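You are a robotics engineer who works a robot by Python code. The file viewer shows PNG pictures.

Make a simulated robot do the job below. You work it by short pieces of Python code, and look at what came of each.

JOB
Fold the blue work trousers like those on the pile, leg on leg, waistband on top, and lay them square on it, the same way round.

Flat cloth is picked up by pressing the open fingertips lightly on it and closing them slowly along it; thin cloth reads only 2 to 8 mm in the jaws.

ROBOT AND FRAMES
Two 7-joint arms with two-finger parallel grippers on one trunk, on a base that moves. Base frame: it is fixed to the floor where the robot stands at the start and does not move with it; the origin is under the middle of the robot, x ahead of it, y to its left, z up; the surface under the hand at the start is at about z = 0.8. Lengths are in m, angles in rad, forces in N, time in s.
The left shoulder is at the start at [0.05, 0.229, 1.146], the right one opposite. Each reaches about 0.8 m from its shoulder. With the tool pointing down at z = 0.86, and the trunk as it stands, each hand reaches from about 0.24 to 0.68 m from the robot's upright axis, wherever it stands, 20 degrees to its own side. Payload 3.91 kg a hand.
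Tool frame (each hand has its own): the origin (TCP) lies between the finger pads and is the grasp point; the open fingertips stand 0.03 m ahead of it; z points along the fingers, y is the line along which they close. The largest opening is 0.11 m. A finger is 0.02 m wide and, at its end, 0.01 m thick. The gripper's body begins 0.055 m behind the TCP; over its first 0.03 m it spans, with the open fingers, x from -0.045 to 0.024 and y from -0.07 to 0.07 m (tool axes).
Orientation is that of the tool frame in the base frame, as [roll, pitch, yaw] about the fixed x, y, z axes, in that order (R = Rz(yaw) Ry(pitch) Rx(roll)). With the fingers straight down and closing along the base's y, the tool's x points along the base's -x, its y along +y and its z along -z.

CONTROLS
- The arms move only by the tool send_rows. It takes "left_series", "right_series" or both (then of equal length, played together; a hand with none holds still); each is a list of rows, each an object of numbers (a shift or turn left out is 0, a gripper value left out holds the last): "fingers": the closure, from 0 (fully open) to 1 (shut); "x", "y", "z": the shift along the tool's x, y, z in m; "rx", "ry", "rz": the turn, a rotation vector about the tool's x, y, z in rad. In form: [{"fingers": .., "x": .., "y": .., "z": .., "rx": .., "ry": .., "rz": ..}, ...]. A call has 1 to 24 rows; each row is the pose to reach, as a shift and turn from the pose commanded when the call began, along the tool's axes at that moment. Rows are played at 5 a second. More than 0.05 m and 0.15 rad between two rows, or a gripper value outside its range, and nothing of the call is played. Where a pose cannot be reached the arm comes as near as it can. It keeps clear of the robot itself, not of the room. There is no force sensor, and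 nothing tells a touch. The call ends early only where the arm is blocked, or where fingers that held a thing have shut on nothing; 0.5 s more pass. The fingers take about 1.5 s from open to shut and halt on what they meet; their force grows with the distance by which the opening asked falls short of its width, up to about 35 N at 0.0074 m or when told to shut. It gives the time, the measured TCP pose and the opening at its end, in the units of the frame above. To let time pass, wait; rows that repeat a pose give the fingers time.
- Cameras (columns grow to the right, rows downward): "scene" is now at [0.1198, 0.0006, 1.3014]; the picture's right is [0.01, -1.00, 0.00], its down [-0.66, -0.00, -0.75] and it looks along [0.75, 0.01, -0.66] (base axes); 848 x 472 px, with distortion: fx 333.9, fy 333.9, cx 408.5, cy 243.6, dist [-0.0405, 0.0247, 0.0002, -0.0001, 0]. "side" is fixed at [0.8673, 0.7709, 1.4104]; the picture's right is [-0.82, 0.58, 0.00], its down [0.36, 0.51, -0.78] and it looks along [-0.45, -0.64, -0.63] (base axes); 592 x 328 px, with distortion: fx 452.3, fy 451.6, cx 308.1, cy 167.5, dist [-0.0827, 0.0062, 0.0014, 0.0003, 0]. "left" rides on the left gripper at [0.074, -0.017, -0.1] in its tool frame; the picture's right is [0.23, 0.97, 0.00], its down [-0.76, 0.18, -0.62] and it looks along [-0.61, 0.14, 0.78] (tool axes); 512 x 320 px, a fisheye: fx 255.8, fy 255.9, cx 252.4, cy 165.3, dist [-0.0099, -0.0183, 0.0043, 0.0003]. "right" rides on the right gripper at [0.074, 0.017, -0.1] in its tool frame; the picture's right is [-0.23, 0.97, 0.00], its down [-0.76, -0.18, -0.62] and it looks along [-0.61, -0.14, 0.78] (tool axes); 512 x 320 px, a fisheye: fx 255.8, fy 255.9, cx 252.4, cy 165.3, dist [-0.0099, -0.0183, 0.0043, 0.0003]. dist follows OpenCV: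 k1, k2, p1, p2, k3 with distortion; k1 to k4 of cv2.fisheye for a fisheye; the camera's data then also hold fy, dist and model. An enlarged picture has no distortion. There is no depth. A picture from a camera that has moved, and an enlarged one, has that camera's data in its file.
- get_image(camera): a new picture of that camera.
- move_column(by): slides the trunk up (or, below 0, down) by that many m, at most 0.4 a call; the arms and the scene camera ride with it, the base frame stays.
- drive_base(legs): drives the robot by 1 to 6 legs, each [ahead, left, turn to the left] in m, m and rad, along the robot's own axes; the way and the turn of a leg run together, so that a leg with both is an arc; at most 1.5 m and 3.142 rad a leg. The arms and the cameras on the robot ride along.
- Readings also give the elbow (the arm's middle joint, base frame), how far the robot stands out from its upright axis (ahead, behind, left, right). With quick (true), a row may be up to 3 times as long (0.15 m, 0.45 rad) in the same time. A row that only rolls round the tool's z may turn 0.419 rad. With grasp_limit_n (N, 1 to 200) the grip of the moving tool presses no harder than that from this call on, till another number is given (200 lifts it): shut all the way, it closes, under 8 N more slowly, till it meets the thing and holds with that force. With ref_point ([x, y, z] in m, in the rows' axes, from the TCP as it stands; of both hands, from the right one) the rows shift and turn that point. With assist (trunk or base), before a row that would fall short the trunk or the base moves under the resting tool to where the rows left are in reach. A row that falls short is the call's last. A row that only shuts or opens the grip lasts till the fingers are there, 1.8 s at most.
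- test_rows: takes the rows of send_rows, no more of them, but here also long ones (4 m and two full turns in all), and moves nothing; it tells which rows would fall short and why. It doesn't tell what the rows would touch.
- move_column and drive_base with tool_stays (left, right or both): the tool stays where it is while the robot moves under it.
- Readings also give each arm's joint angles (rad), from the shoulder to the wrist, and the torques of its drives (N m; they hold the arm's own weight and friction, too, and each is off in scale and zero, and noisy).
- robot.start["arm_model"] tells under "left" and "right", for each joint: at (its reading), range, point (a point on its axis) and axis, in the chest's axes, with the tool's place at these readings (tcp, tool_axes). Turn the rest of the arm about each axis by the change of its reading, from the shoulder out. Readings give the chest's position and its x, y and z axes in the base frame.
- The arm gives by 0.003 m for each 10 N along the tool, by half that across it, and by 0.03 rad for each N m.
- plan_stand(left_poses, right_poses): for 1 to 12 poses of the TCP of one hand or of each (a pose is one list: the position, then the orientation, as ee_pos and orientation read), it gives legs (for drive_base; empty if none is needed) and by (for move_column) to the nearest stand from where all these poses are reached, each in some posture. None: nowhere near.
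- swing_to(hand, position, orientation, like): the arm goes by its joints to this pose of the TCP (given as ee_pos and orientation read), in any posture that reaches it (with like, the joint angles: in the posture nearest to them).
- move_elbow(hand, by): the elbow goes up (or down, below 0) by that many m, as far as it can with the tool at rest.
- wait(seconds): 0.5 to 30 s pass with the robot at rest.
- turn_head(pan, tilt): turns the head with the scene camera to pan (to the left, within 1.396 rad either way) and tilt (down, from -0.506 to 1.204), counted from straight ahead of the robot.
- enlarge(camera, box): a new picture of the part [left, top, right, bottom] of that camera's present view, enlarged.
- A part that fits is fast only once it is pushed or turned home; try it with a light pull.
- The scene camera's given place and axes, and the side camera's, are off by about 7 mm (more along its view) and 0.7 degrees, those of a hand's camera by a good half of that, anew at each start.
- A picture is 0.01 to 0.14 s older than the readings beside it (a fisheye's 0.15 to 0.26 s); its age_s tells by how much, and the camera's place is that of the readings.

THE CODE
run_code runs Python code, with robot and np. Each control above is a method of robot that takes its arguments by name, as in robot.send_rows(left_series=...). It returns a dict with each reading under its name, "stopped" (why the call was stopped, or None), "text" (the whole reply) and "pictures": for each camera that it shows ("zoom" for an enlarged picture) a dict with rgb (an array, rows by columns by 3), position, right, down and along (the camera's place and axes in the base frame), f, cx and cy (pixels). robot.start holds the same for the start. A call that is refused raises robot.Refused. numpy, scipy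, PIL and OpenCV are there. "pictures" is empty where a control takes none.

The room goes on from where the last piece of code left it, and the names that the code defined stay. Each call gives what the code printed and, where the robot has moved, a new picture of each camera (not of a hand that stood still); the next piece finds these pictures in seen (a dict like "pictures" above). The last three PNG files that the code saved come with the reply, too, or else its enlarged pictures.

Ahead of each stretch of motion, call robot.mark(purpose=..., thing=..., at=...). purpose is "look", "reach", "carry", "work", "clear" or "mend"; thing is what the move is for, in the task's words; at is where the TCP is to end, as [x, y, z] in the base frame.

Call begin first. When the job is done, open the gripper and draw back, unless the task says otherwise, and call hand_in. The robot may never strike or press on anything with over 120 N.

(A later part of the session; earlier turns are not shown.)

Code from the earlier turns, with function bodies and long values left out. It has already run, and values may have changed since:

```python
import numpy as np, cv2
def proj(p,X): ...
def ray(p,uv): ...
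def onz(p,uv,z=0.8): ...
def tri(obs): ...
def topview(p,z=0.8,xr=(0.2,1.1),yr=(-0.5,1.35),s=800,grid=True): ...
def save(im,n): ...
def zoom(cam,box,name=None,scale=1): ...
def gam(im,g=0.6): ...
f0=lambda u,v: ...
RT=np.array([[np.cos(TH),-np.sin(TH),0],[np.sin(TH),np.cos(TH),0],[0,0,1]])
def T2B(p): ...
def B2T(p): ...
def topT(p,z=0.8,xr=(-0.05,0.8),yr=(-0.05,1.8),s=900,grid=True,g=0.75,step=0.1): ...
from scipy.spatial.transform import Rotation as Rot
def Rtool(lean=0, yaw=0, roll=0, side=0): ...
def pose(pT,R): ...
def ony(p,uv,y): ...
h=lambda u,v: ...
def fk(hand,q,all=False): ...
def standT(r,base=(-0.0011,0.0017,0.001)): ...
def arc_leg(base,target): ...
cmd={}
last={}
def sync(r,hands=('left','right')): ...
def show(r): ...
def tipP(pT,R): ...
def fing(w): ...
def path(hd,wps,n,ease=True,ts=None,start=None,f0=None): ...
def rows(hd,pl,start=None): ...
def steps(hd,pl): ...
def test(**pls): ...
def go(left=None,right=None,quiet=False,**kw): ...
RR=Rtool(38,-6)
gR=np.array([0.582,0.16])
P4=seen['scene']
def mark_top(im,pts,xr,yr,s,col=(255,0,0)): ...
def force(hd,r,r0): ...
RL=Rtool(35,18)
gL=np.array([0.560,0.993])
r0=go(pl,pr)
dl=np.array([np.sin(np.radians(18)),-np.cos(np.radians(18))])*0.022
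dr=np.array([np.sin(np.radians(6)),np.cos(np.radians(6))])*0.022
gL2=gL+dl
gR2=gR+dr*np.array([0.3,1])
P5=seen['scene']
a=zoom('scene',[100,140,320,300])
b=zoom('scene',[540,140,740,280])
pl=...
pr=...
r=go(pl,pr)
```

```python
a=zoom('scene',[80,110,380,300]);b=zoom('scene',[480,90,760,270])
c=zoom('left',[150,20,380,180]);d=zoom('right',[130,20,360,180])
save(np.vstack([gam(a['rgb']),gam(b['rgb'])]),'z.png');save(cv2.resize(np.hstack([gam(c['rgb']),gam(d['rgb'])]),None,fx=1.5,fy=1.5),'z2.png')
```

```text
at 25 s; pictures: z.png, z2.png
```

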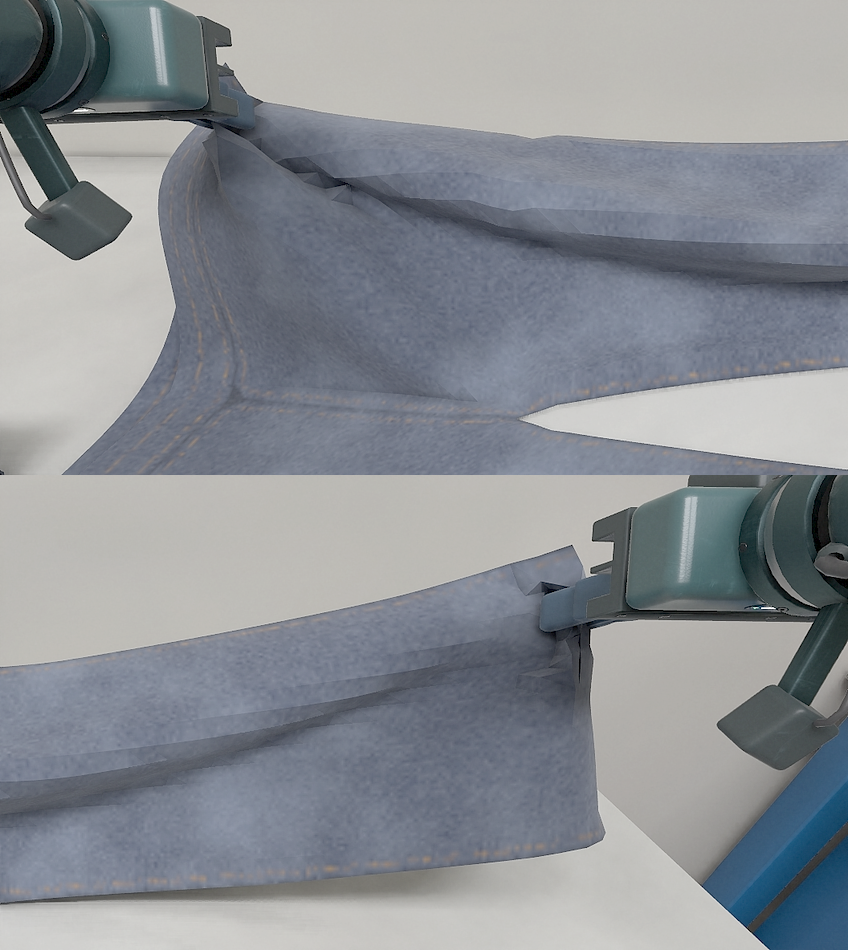

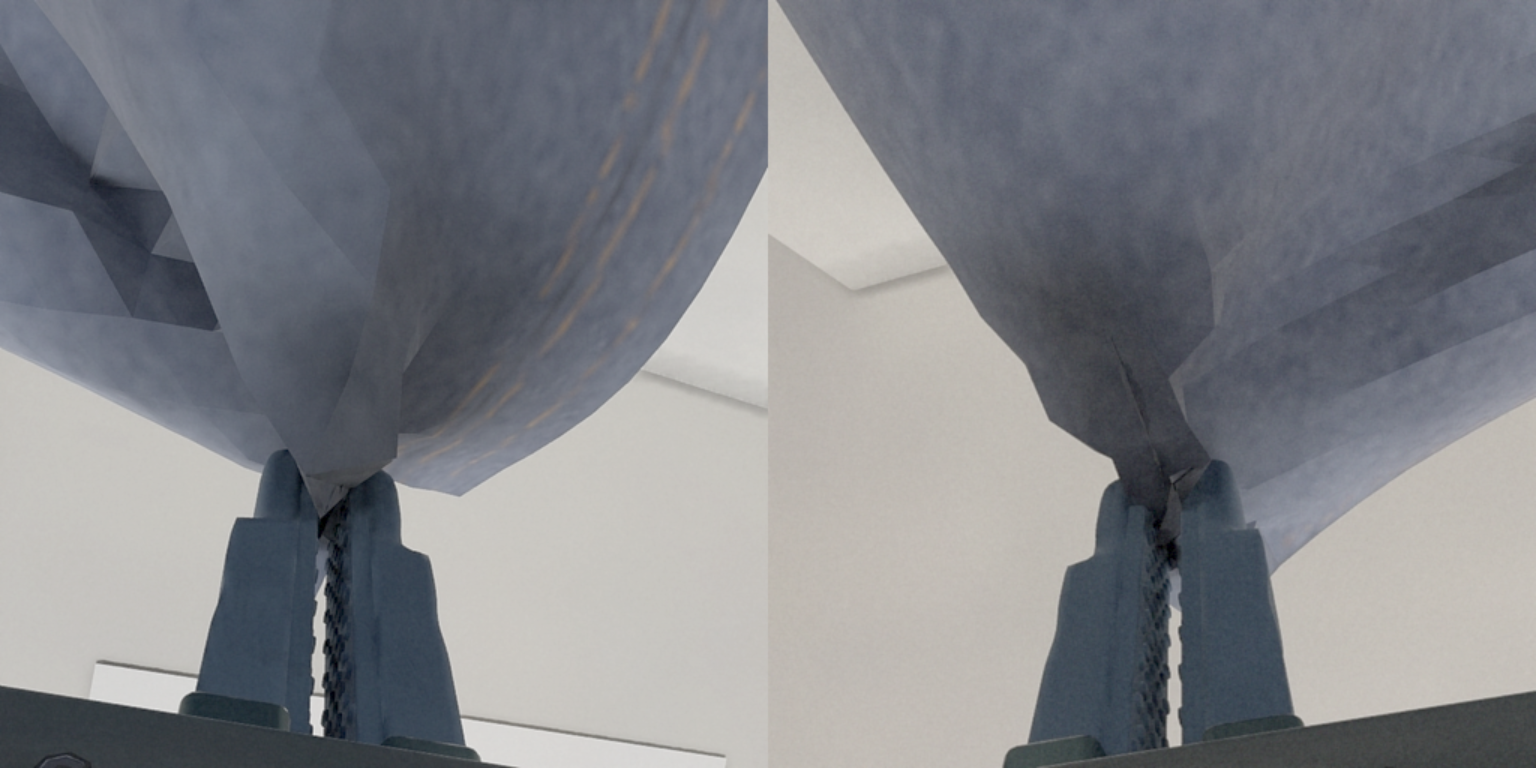

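```python
pl=path('left',[(*tipP([0.44,0.988,0.998],Rtool(56,2)),1)],4)
pr=path('right',[(*tipP([0.445,0.166,1.03],Rtool(57,0)),1)],4)
r=go(pl,pr)
```

```text
t 26.3 stopped None base T [-0.14   0.584] 0.33 chest z 1.046
  left tcp [0.4157 0.9849 1.0133] tip [0.4405 0.9856 0.9965] w 0.0044 elbow [-0.011  1.112  1.094] q [2.22, 1.328, -2.079, 1.888, 1.134, -0.845, 0.771] tau [9.61, -3.93, 6.88, -3.65, -1.16, 0.0, -0.06]
  right tcp [0.4203 0.1688 1.0451] tip [0.4454 0.1692 1.0287] w 0.0059 elbow [-0.008  0.058  1.069] q [1.862, 1.379, -1.573, 1.81, -1.902, 0.937, -2.604] tau [9.92, -1.04, 8.06, -3.23, -1.2, -0.37, 0.01]
  err left [ 0.5 -2.3 -1.5] rot [ 0.006 -0.001  0.001]
  err right [ 0.4  2.8 -1.2] rot [-0.013  0.002 -0.002]
at 27 s; pictures: scene, right, left, side
```

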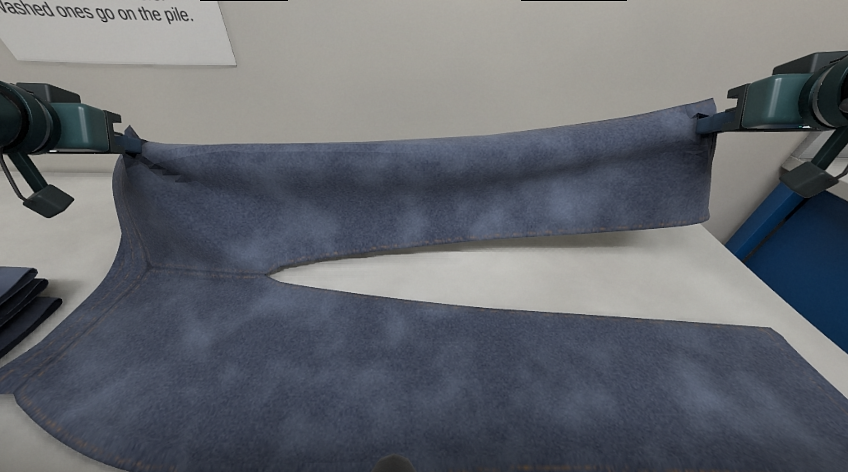

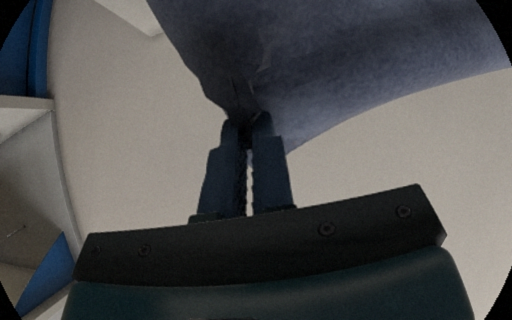

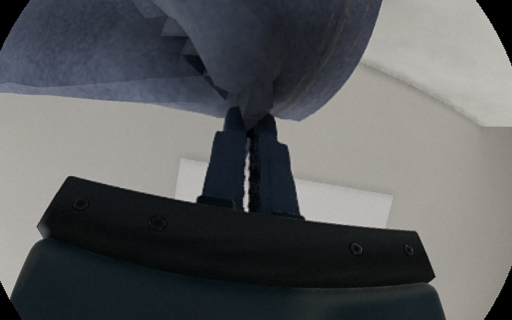

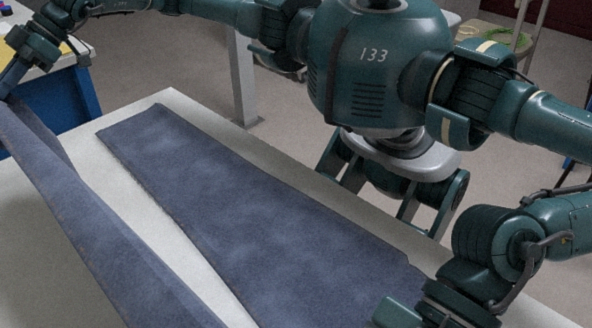

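```python
def drive(legs,**kw):
    b0=last['robot x, y, heading']
    r=robot.drive_base(legs=legs,**kw);b1=r['robot x, y, heading']
    ts=kw.get('tool_stays')
    Rz=Rot.from_euler('z',b1[2]-b0[2])
    for hd in('left','right'):
        if ts in(hd,'both'): sync(r,[hd]);continue
        P,R=cmd[hd];cmd[hd]=(Rz.apply(P-np.r_[b0[:2],0])+np.r_[b1[:2],0],Rz*R)
    show(r)
    for h_ in cmd: print('  err',h_,((np.array(r[h_+'_ee_pos'])-cmd[h_][0])@RT*1000).round(1))
    return r
r=drive([[-0.15,0,0]])
```

```text
t 29.7 stopped None base T [-0.292  0.588] 0.68 chest z 1.0461
  left tcp [0.2631 0.9845 1.0136] tip [0.288  0.9852 0.9968] w 0.0044 elbow [-0.164  1.112  1.094] q [2.22, 1.328, -2.077, 1.888, 1.134, -0.845, 0.771] tau [9.28, -4.16, 6.59, -3.29, -1.25, -0.08, -0.05]
  right tcp [0.2689 0.1683 1.0452] tip [0.294  0.1687 1.0288] w 0.0059 elbow [-0.159  0.056  1.069] q [1.862, 1.379, -1.573, 1.81, -1.902, 0.937, -2.604] tau [10.09, -1.61, 8.27, -2.82, -1.15, -0.26, 0.04]
  err left [ 2.2 -9.9 -1.2]
  err right [-1.6 -5.1 -1.1]
at 30 s; pictures: scene, right, left, side
```

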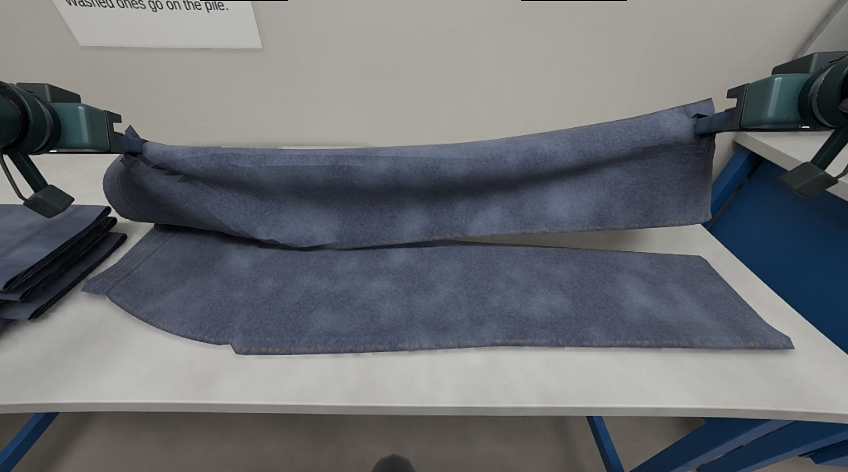

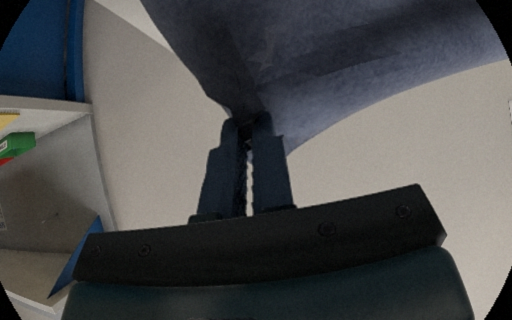

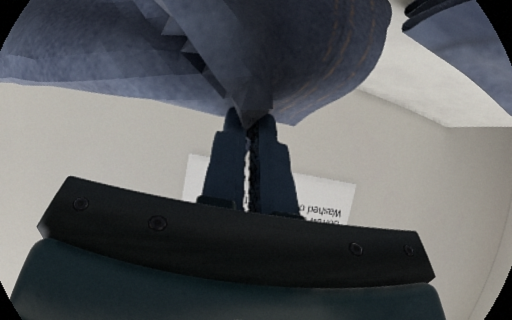

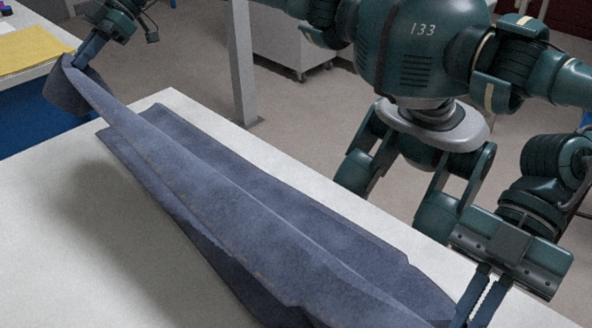

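```python
for hd,e in(('left',[0.5,-2.3,-1.5]),('right',[0.4,2.8,-1.2])):
    sync(r,[hd]);cmd[hd]=(cmd[hd][0]-RT@np.array(e)/1000,cmd[hd][1])
P6=seen['scene'];S6=seen['side']
save(topT(P6,0.808,yr=(-0.05,1.3),s=1100,xr=(-0.05,0.5)),'t1.png')
a=zoom('side',[20,30,480,328],'z.png',2.5)
b=zoom('scene',[60,110,460,370],'z2.png',1.7)
print('hem inner corner',B2T(tri([(P6,(711,220)),(S6,(84,118))])[0]))
print('notch',B2T(tri([(P6,(297,148)),(S6,(302,306))])[0]))
```

```text
hem inner corner [0.27675327 0.07864461 0.86437084]
notch [0.34044879 0.79920246 0.94934324]
at 36 s; pictures: t1.png, z.png, z2.png
```

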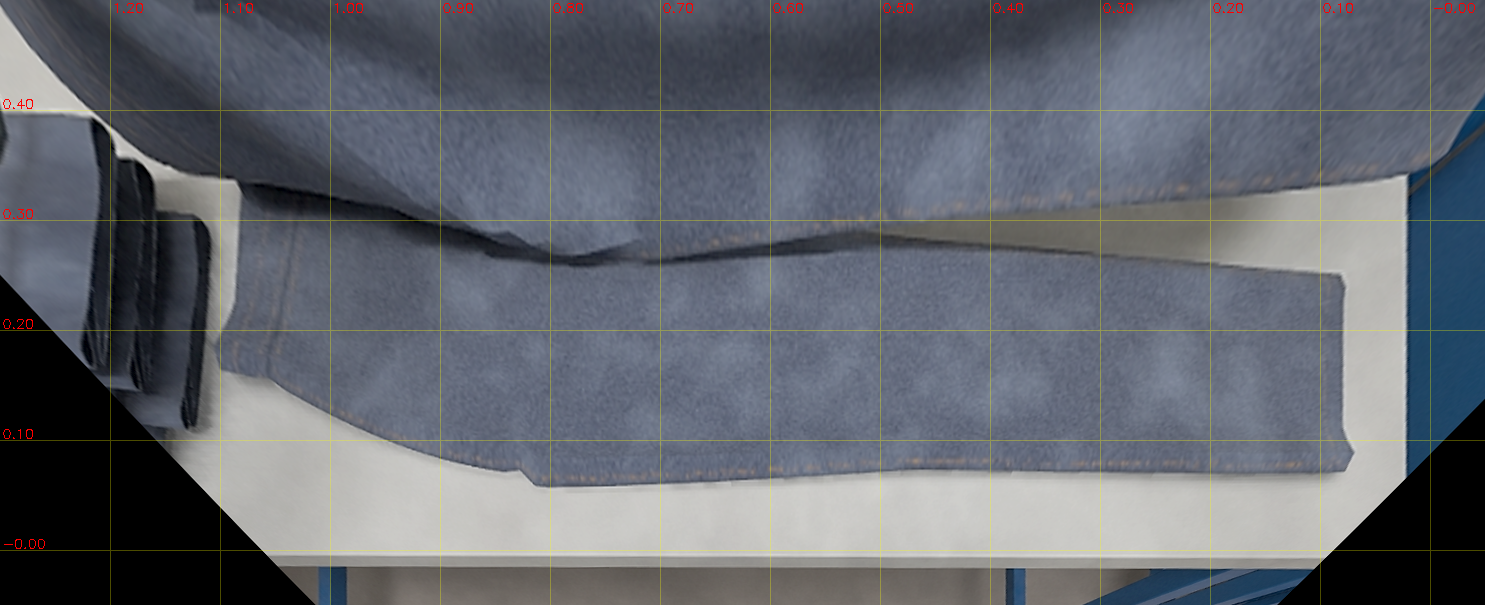

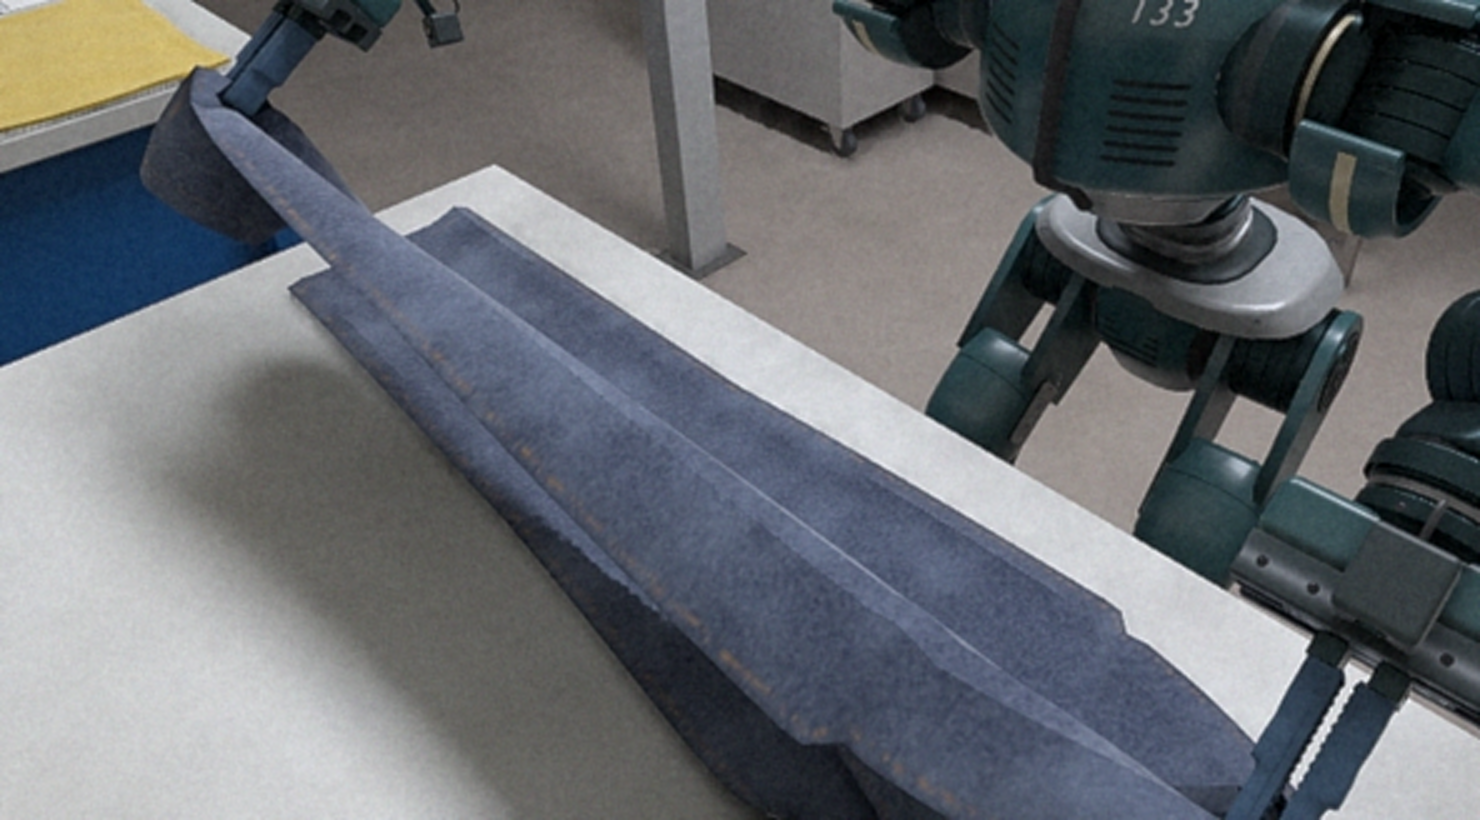

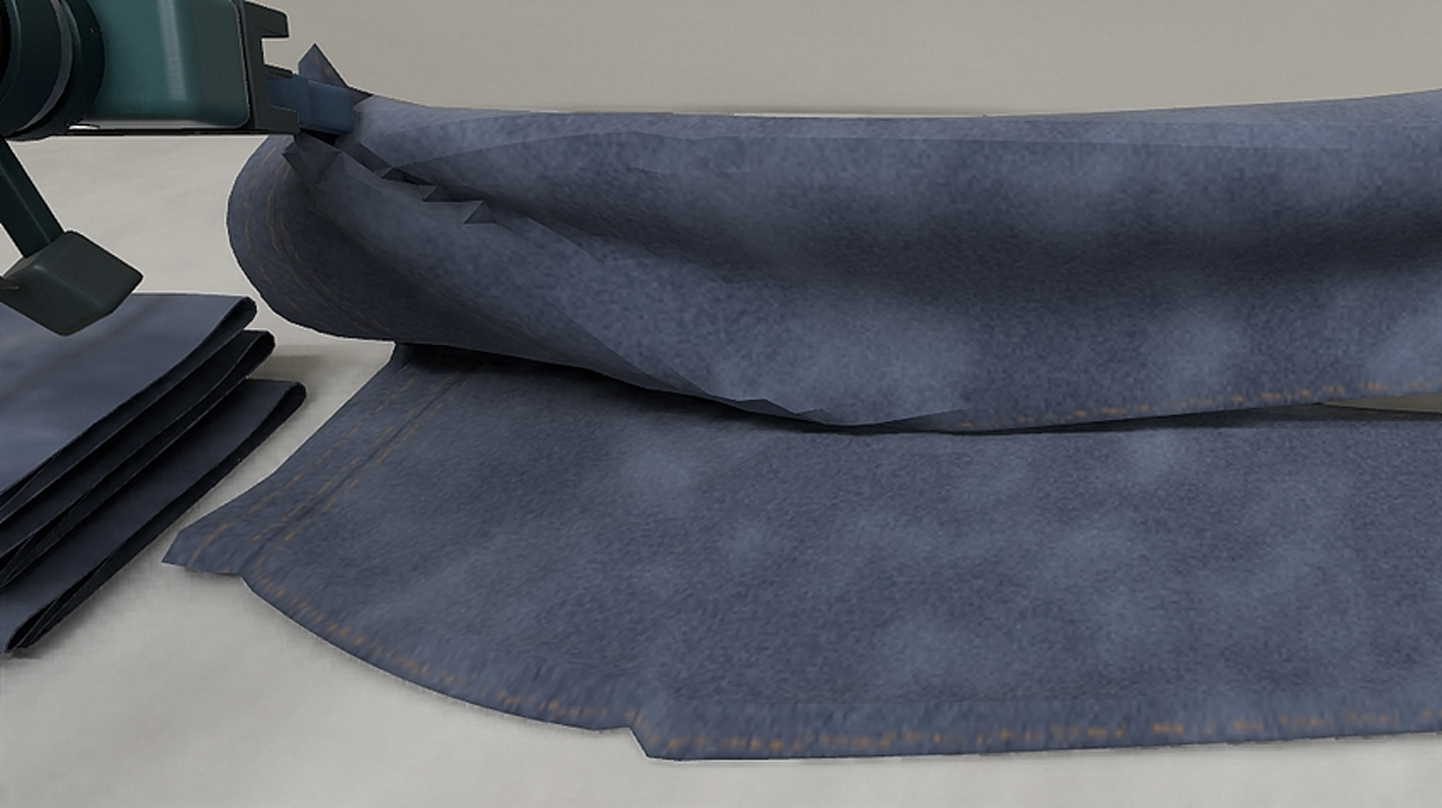

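```python
pl=path('left',[(*tipP([0.262,0.988,0.965],Rtool(58,-1)),1),(*tipP([0.215,0.988,0.925],Rtool(60,-4)),1),(*tipP([0.17,0.988,0.882],Rtool(61,-7)),1)],12)
pr=path('right',[(*tipP([0.277,0.167,0.975],Rtool(59,0)),1),(*tipP([0.22,0.167,0.922],Rtool(62,1)),1),(*tipP([0.145,0.167,0.873],Rtool(65,2)),1)],12)
test(left=pl,right=pr)
test(left=pl+[(*tipP([0.135,0.988,0.845],Rtool(60,-8)),1),(*tipP([0.07,0.988,0.86],Rtool(60,-8)),1)],right=pr+[(*tipP([0.095,0.167,0.84],Rtool(65,2)),1),(*tipP([0.03,0.167,0.85],Rtool(65,2)),1)])
r=go(pl,pr)
```

```text
{'left': (np.float64(0.0184), 0.02), 'right': (np.float64(0.026), 0.017)}
every row is in reach
{'left': (np.float64(0.0667), 0.025), 'right': (np.float64(0.0658), 0.017)}
every row is in reach
t 39.0 stopped None base T [-0.29   0.584] 0.62 chest z 1.046
  left tcp [0.1443 0.9888 0.8955] tip [0.1703 0.9855 0.8809] w 0.0042 elbow [-0.302  1.117  1.001] q [2.061, 1.861, -2.196, 2.248, 0.855, -0.553, 0.597] tau [3.44, -4.32, 6.4, -0.04, -0.5, 0.41, -0.05]
  right tcp [0.118  0.1701 0.8852] tip [0.1452 0.1711 0.8726] w 0.0055 elbow [-0.33   0.06   1.029] q [1.663, 1.943, -1.967, 2.33, -2.765, 0.436, -2.065] tau [2.14, 0.07, 6.29, 0.48, -0.42, 0.05, -0.02]
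  err left [ 0.4 -2.4 -1. ] rot [0.003 0.001 0.003]
  err right [ 0.2  4.  -0.5] rot [-0.002 -0.002  0.001]
at 39 s; pictures: scene, right, left, side
```

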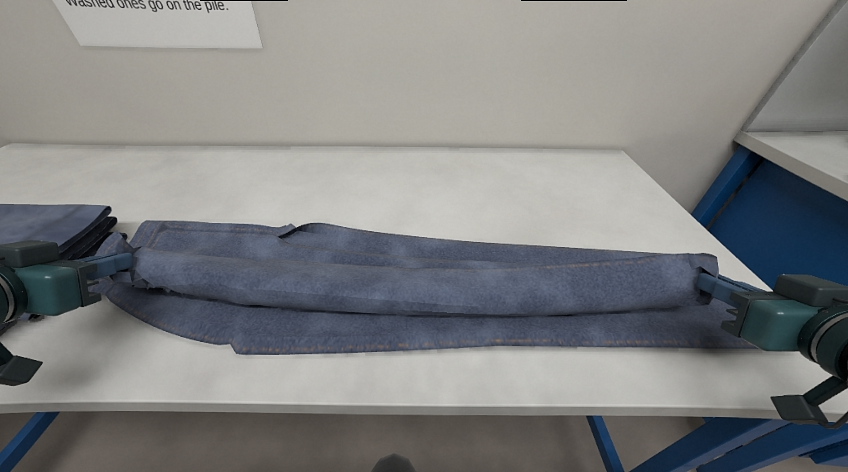

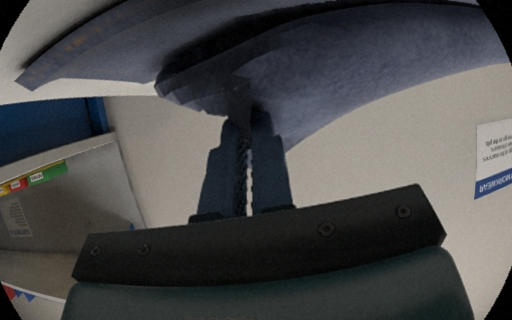

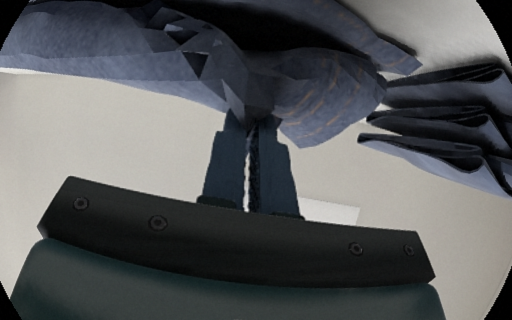

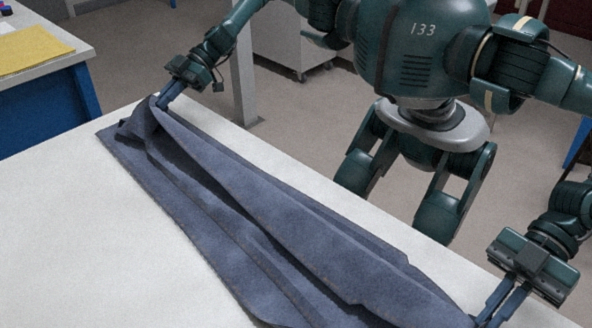

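```python
P7=seen['scene'];S7=seen['side']
save(np.vstack([topT(P7,0.82,yr=(-0.05,1.3),s=1100,xr=(-0.05,0.5)),topT(S7,0.82,yr=(-0.05,1.3),s=1100,xr=(-0.05,0.5))]),'t1.png')
a=zoom('side',[80,70,520,328]);save(cv2.resize(gam(a['rgb']),None,fx=2.6,fy=2.6,interpolation=cv2.INTER_CUBIC),'z.png')
b=zoom('scene',[60,180,400,370]);c=zoom('scene',[440,200,780,370])
save(cv2.resize(np.vstack([gam(b['rgb']),gam(c['rgb'])]),None,fx=1.6,fy=1.6,interpolation=cv2.INTER_CUBIC),'z2.png')
```

```text
at 40 s; pictures: t1.png, z.png, z2.png
```

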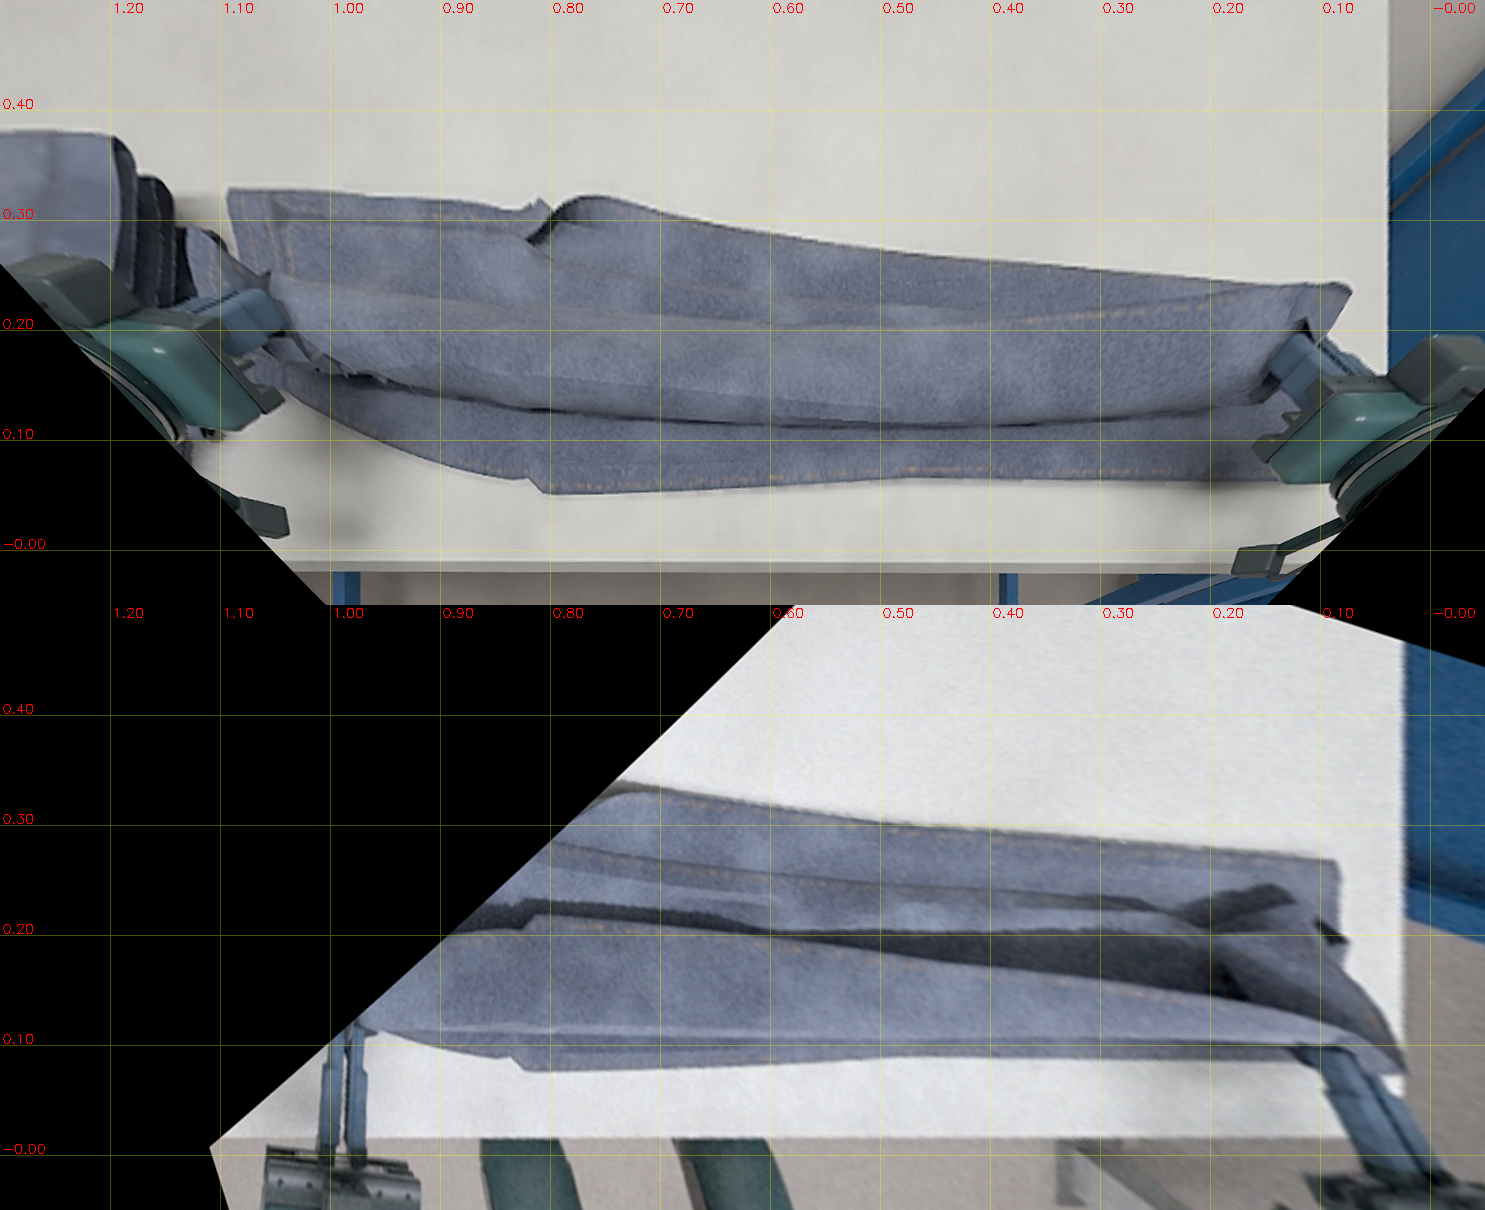

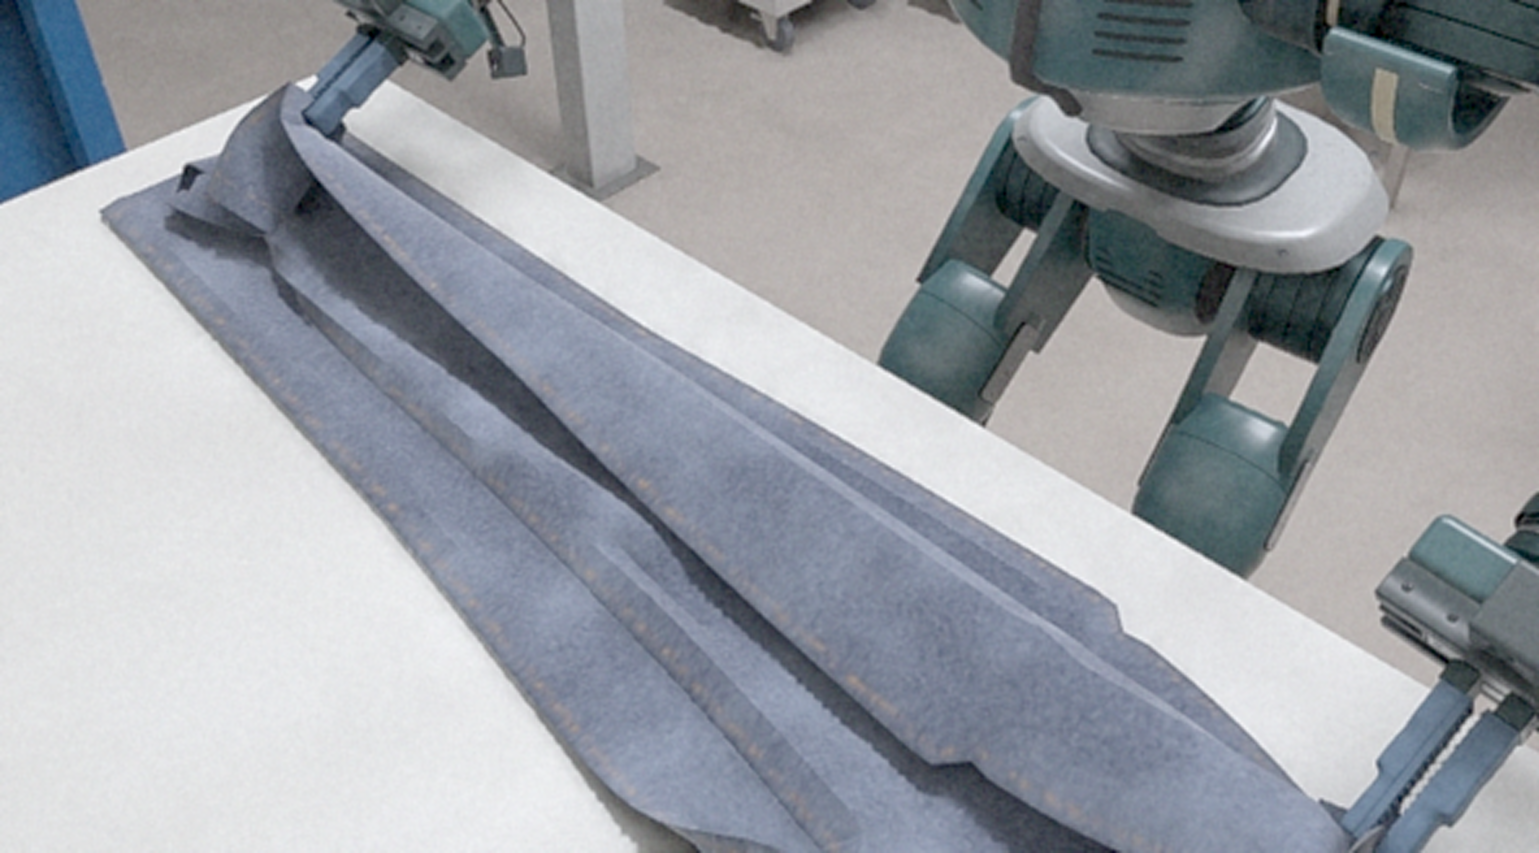

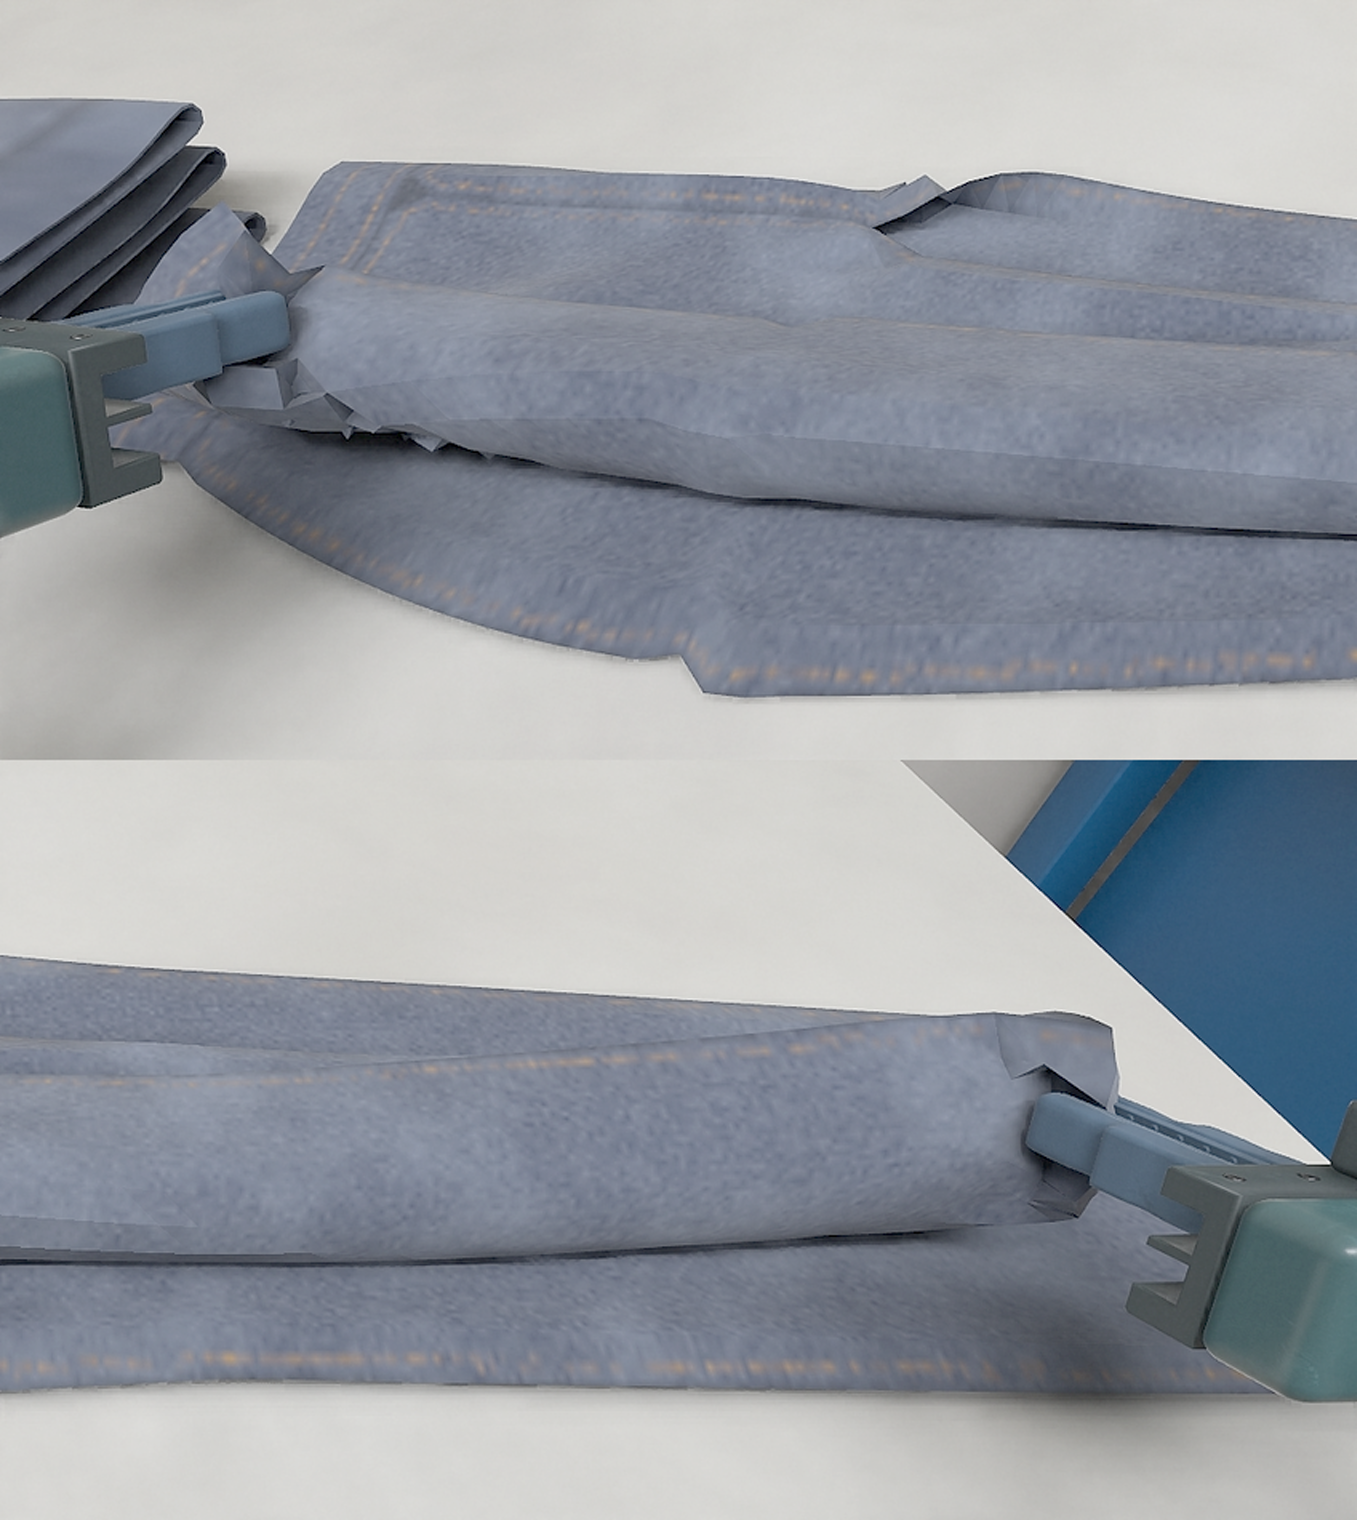

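```python
robot.mark(purpose="mend",thing="upper leg of the trousers, laid 5 cm too near",at=list(map(float,T2B([0.35,0.988,1.02]))))
pl=path('left',[(*tipP([0.22,0.989,0.955],Rtool(70,-4)),1),(*tipP([0.29,0.989,1.003],Rtool(80,-1)),1),(*tipP([0.375,0.989,1.015],Rtool(88,0)),1)],13)
pr=path('right',[(*tipP([0.21,0.166,0.965],Rtool(73,1)),1),(*tipP([0.29,0.166,1.02],Rtool(82,0)),1),(*tipP([0.375,0.166,1.03],Rtool(90,0)),1)],13)
t=test(left=pl,right=pr)
if 'every row' in t['text']: r=go(pl,pr)
```

```text
{'left': (np.float64(0.0264), 0.057), 'right': (np.float64(0.0307), 0.049)}
every row is in reach
t 43.3 stopped None base T [-0.29   0.584] 0.62 chest z 1.0459
  left tcp [0.3443 0.9845 1.0143] tip [0.3743 0.9842 1.0132] w 0.0042 elbow [-0.119  1.1    1.07 ] q [1.827, 1.215, -1.969, 1.705, -0.19, -0.466, 1.876] tau [11.04, -0.58, 7.15, -2.45, -0.41, -1.2, -0.01]
  right tcp [0.3447 0.1688 1.0271] tip [0.3747 0.1688 1.027 ] w 0.0057 elbow [-0.124  0.08   0.961] q [0.798, 1.147, -0.625, 1.691, -2.852, 0.445, -2.175] tau [11.56, 7.96, 9.41, 0.77, -0.81, 0.0, 0.08]
  err left [-0.7 -4.5 -1.7] rot [ 0.01   0.002 -0.001]
  err right [-0.3  2.8 -2.9] rot [0.    0.004 0.002]
at 44 s; pictures: scene, right, left, side
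```

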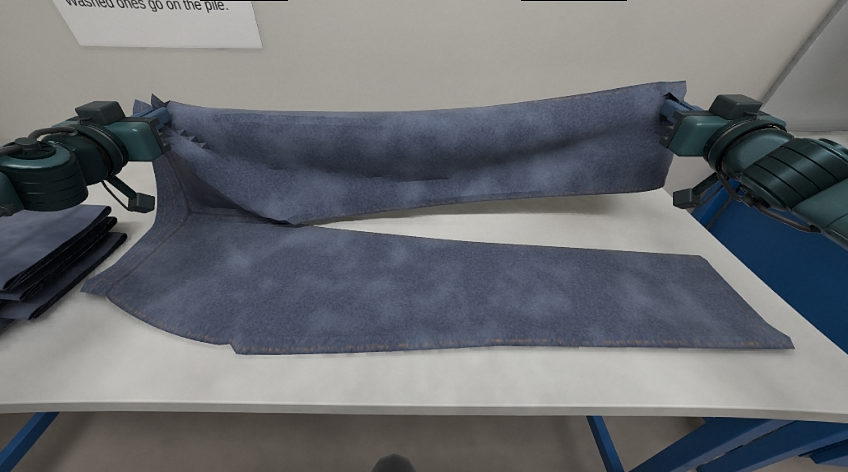

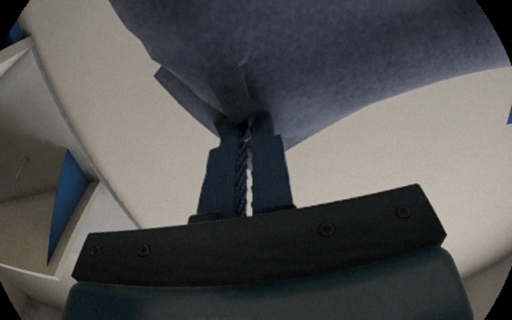

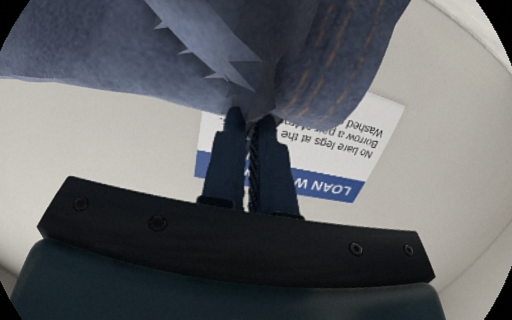

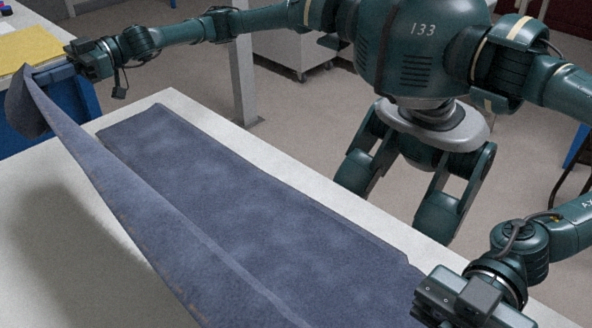

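```python
P8=seen['scene'];S8=seen['side']
b=zoom('scene',[90,80,390,260]);c=zoom('scene',[420,60,740,240])
save(cv2.resize(np.vstack([gam(b['rgb']),gam(c['rgb'])]),None,fx=1.6,fy=1.6,interpolation=cv2.INTER_CUBIC),'z2.png')
save(topT(P8,0.806,yr=(-0.05,1.3),s=1100,xr=(-0.05,0.6)),'t1.png')
a=zoom('side',[0,40,400,328]);save(cv2.resize(gam(a['rgb']),None,fx=2.4,fy=2.4,interpolation=cv2.INTER_CUBIC),'z.png')
print('hem inner corner',B2T(tri([(P8,(663,188)),(S8,(42,140))])[0]))
print('hem outer corner',B2T(tri([(P8,(685,81)),(S8,(26,63))])[0]))
```

```text
hem inner corner [0.38148329 0.097305   0.86384785]
hem outer corner [0.36889983 0.16987027 1.06118078]
at 47 s; pictures: z2.png, t1.png, z.png
```

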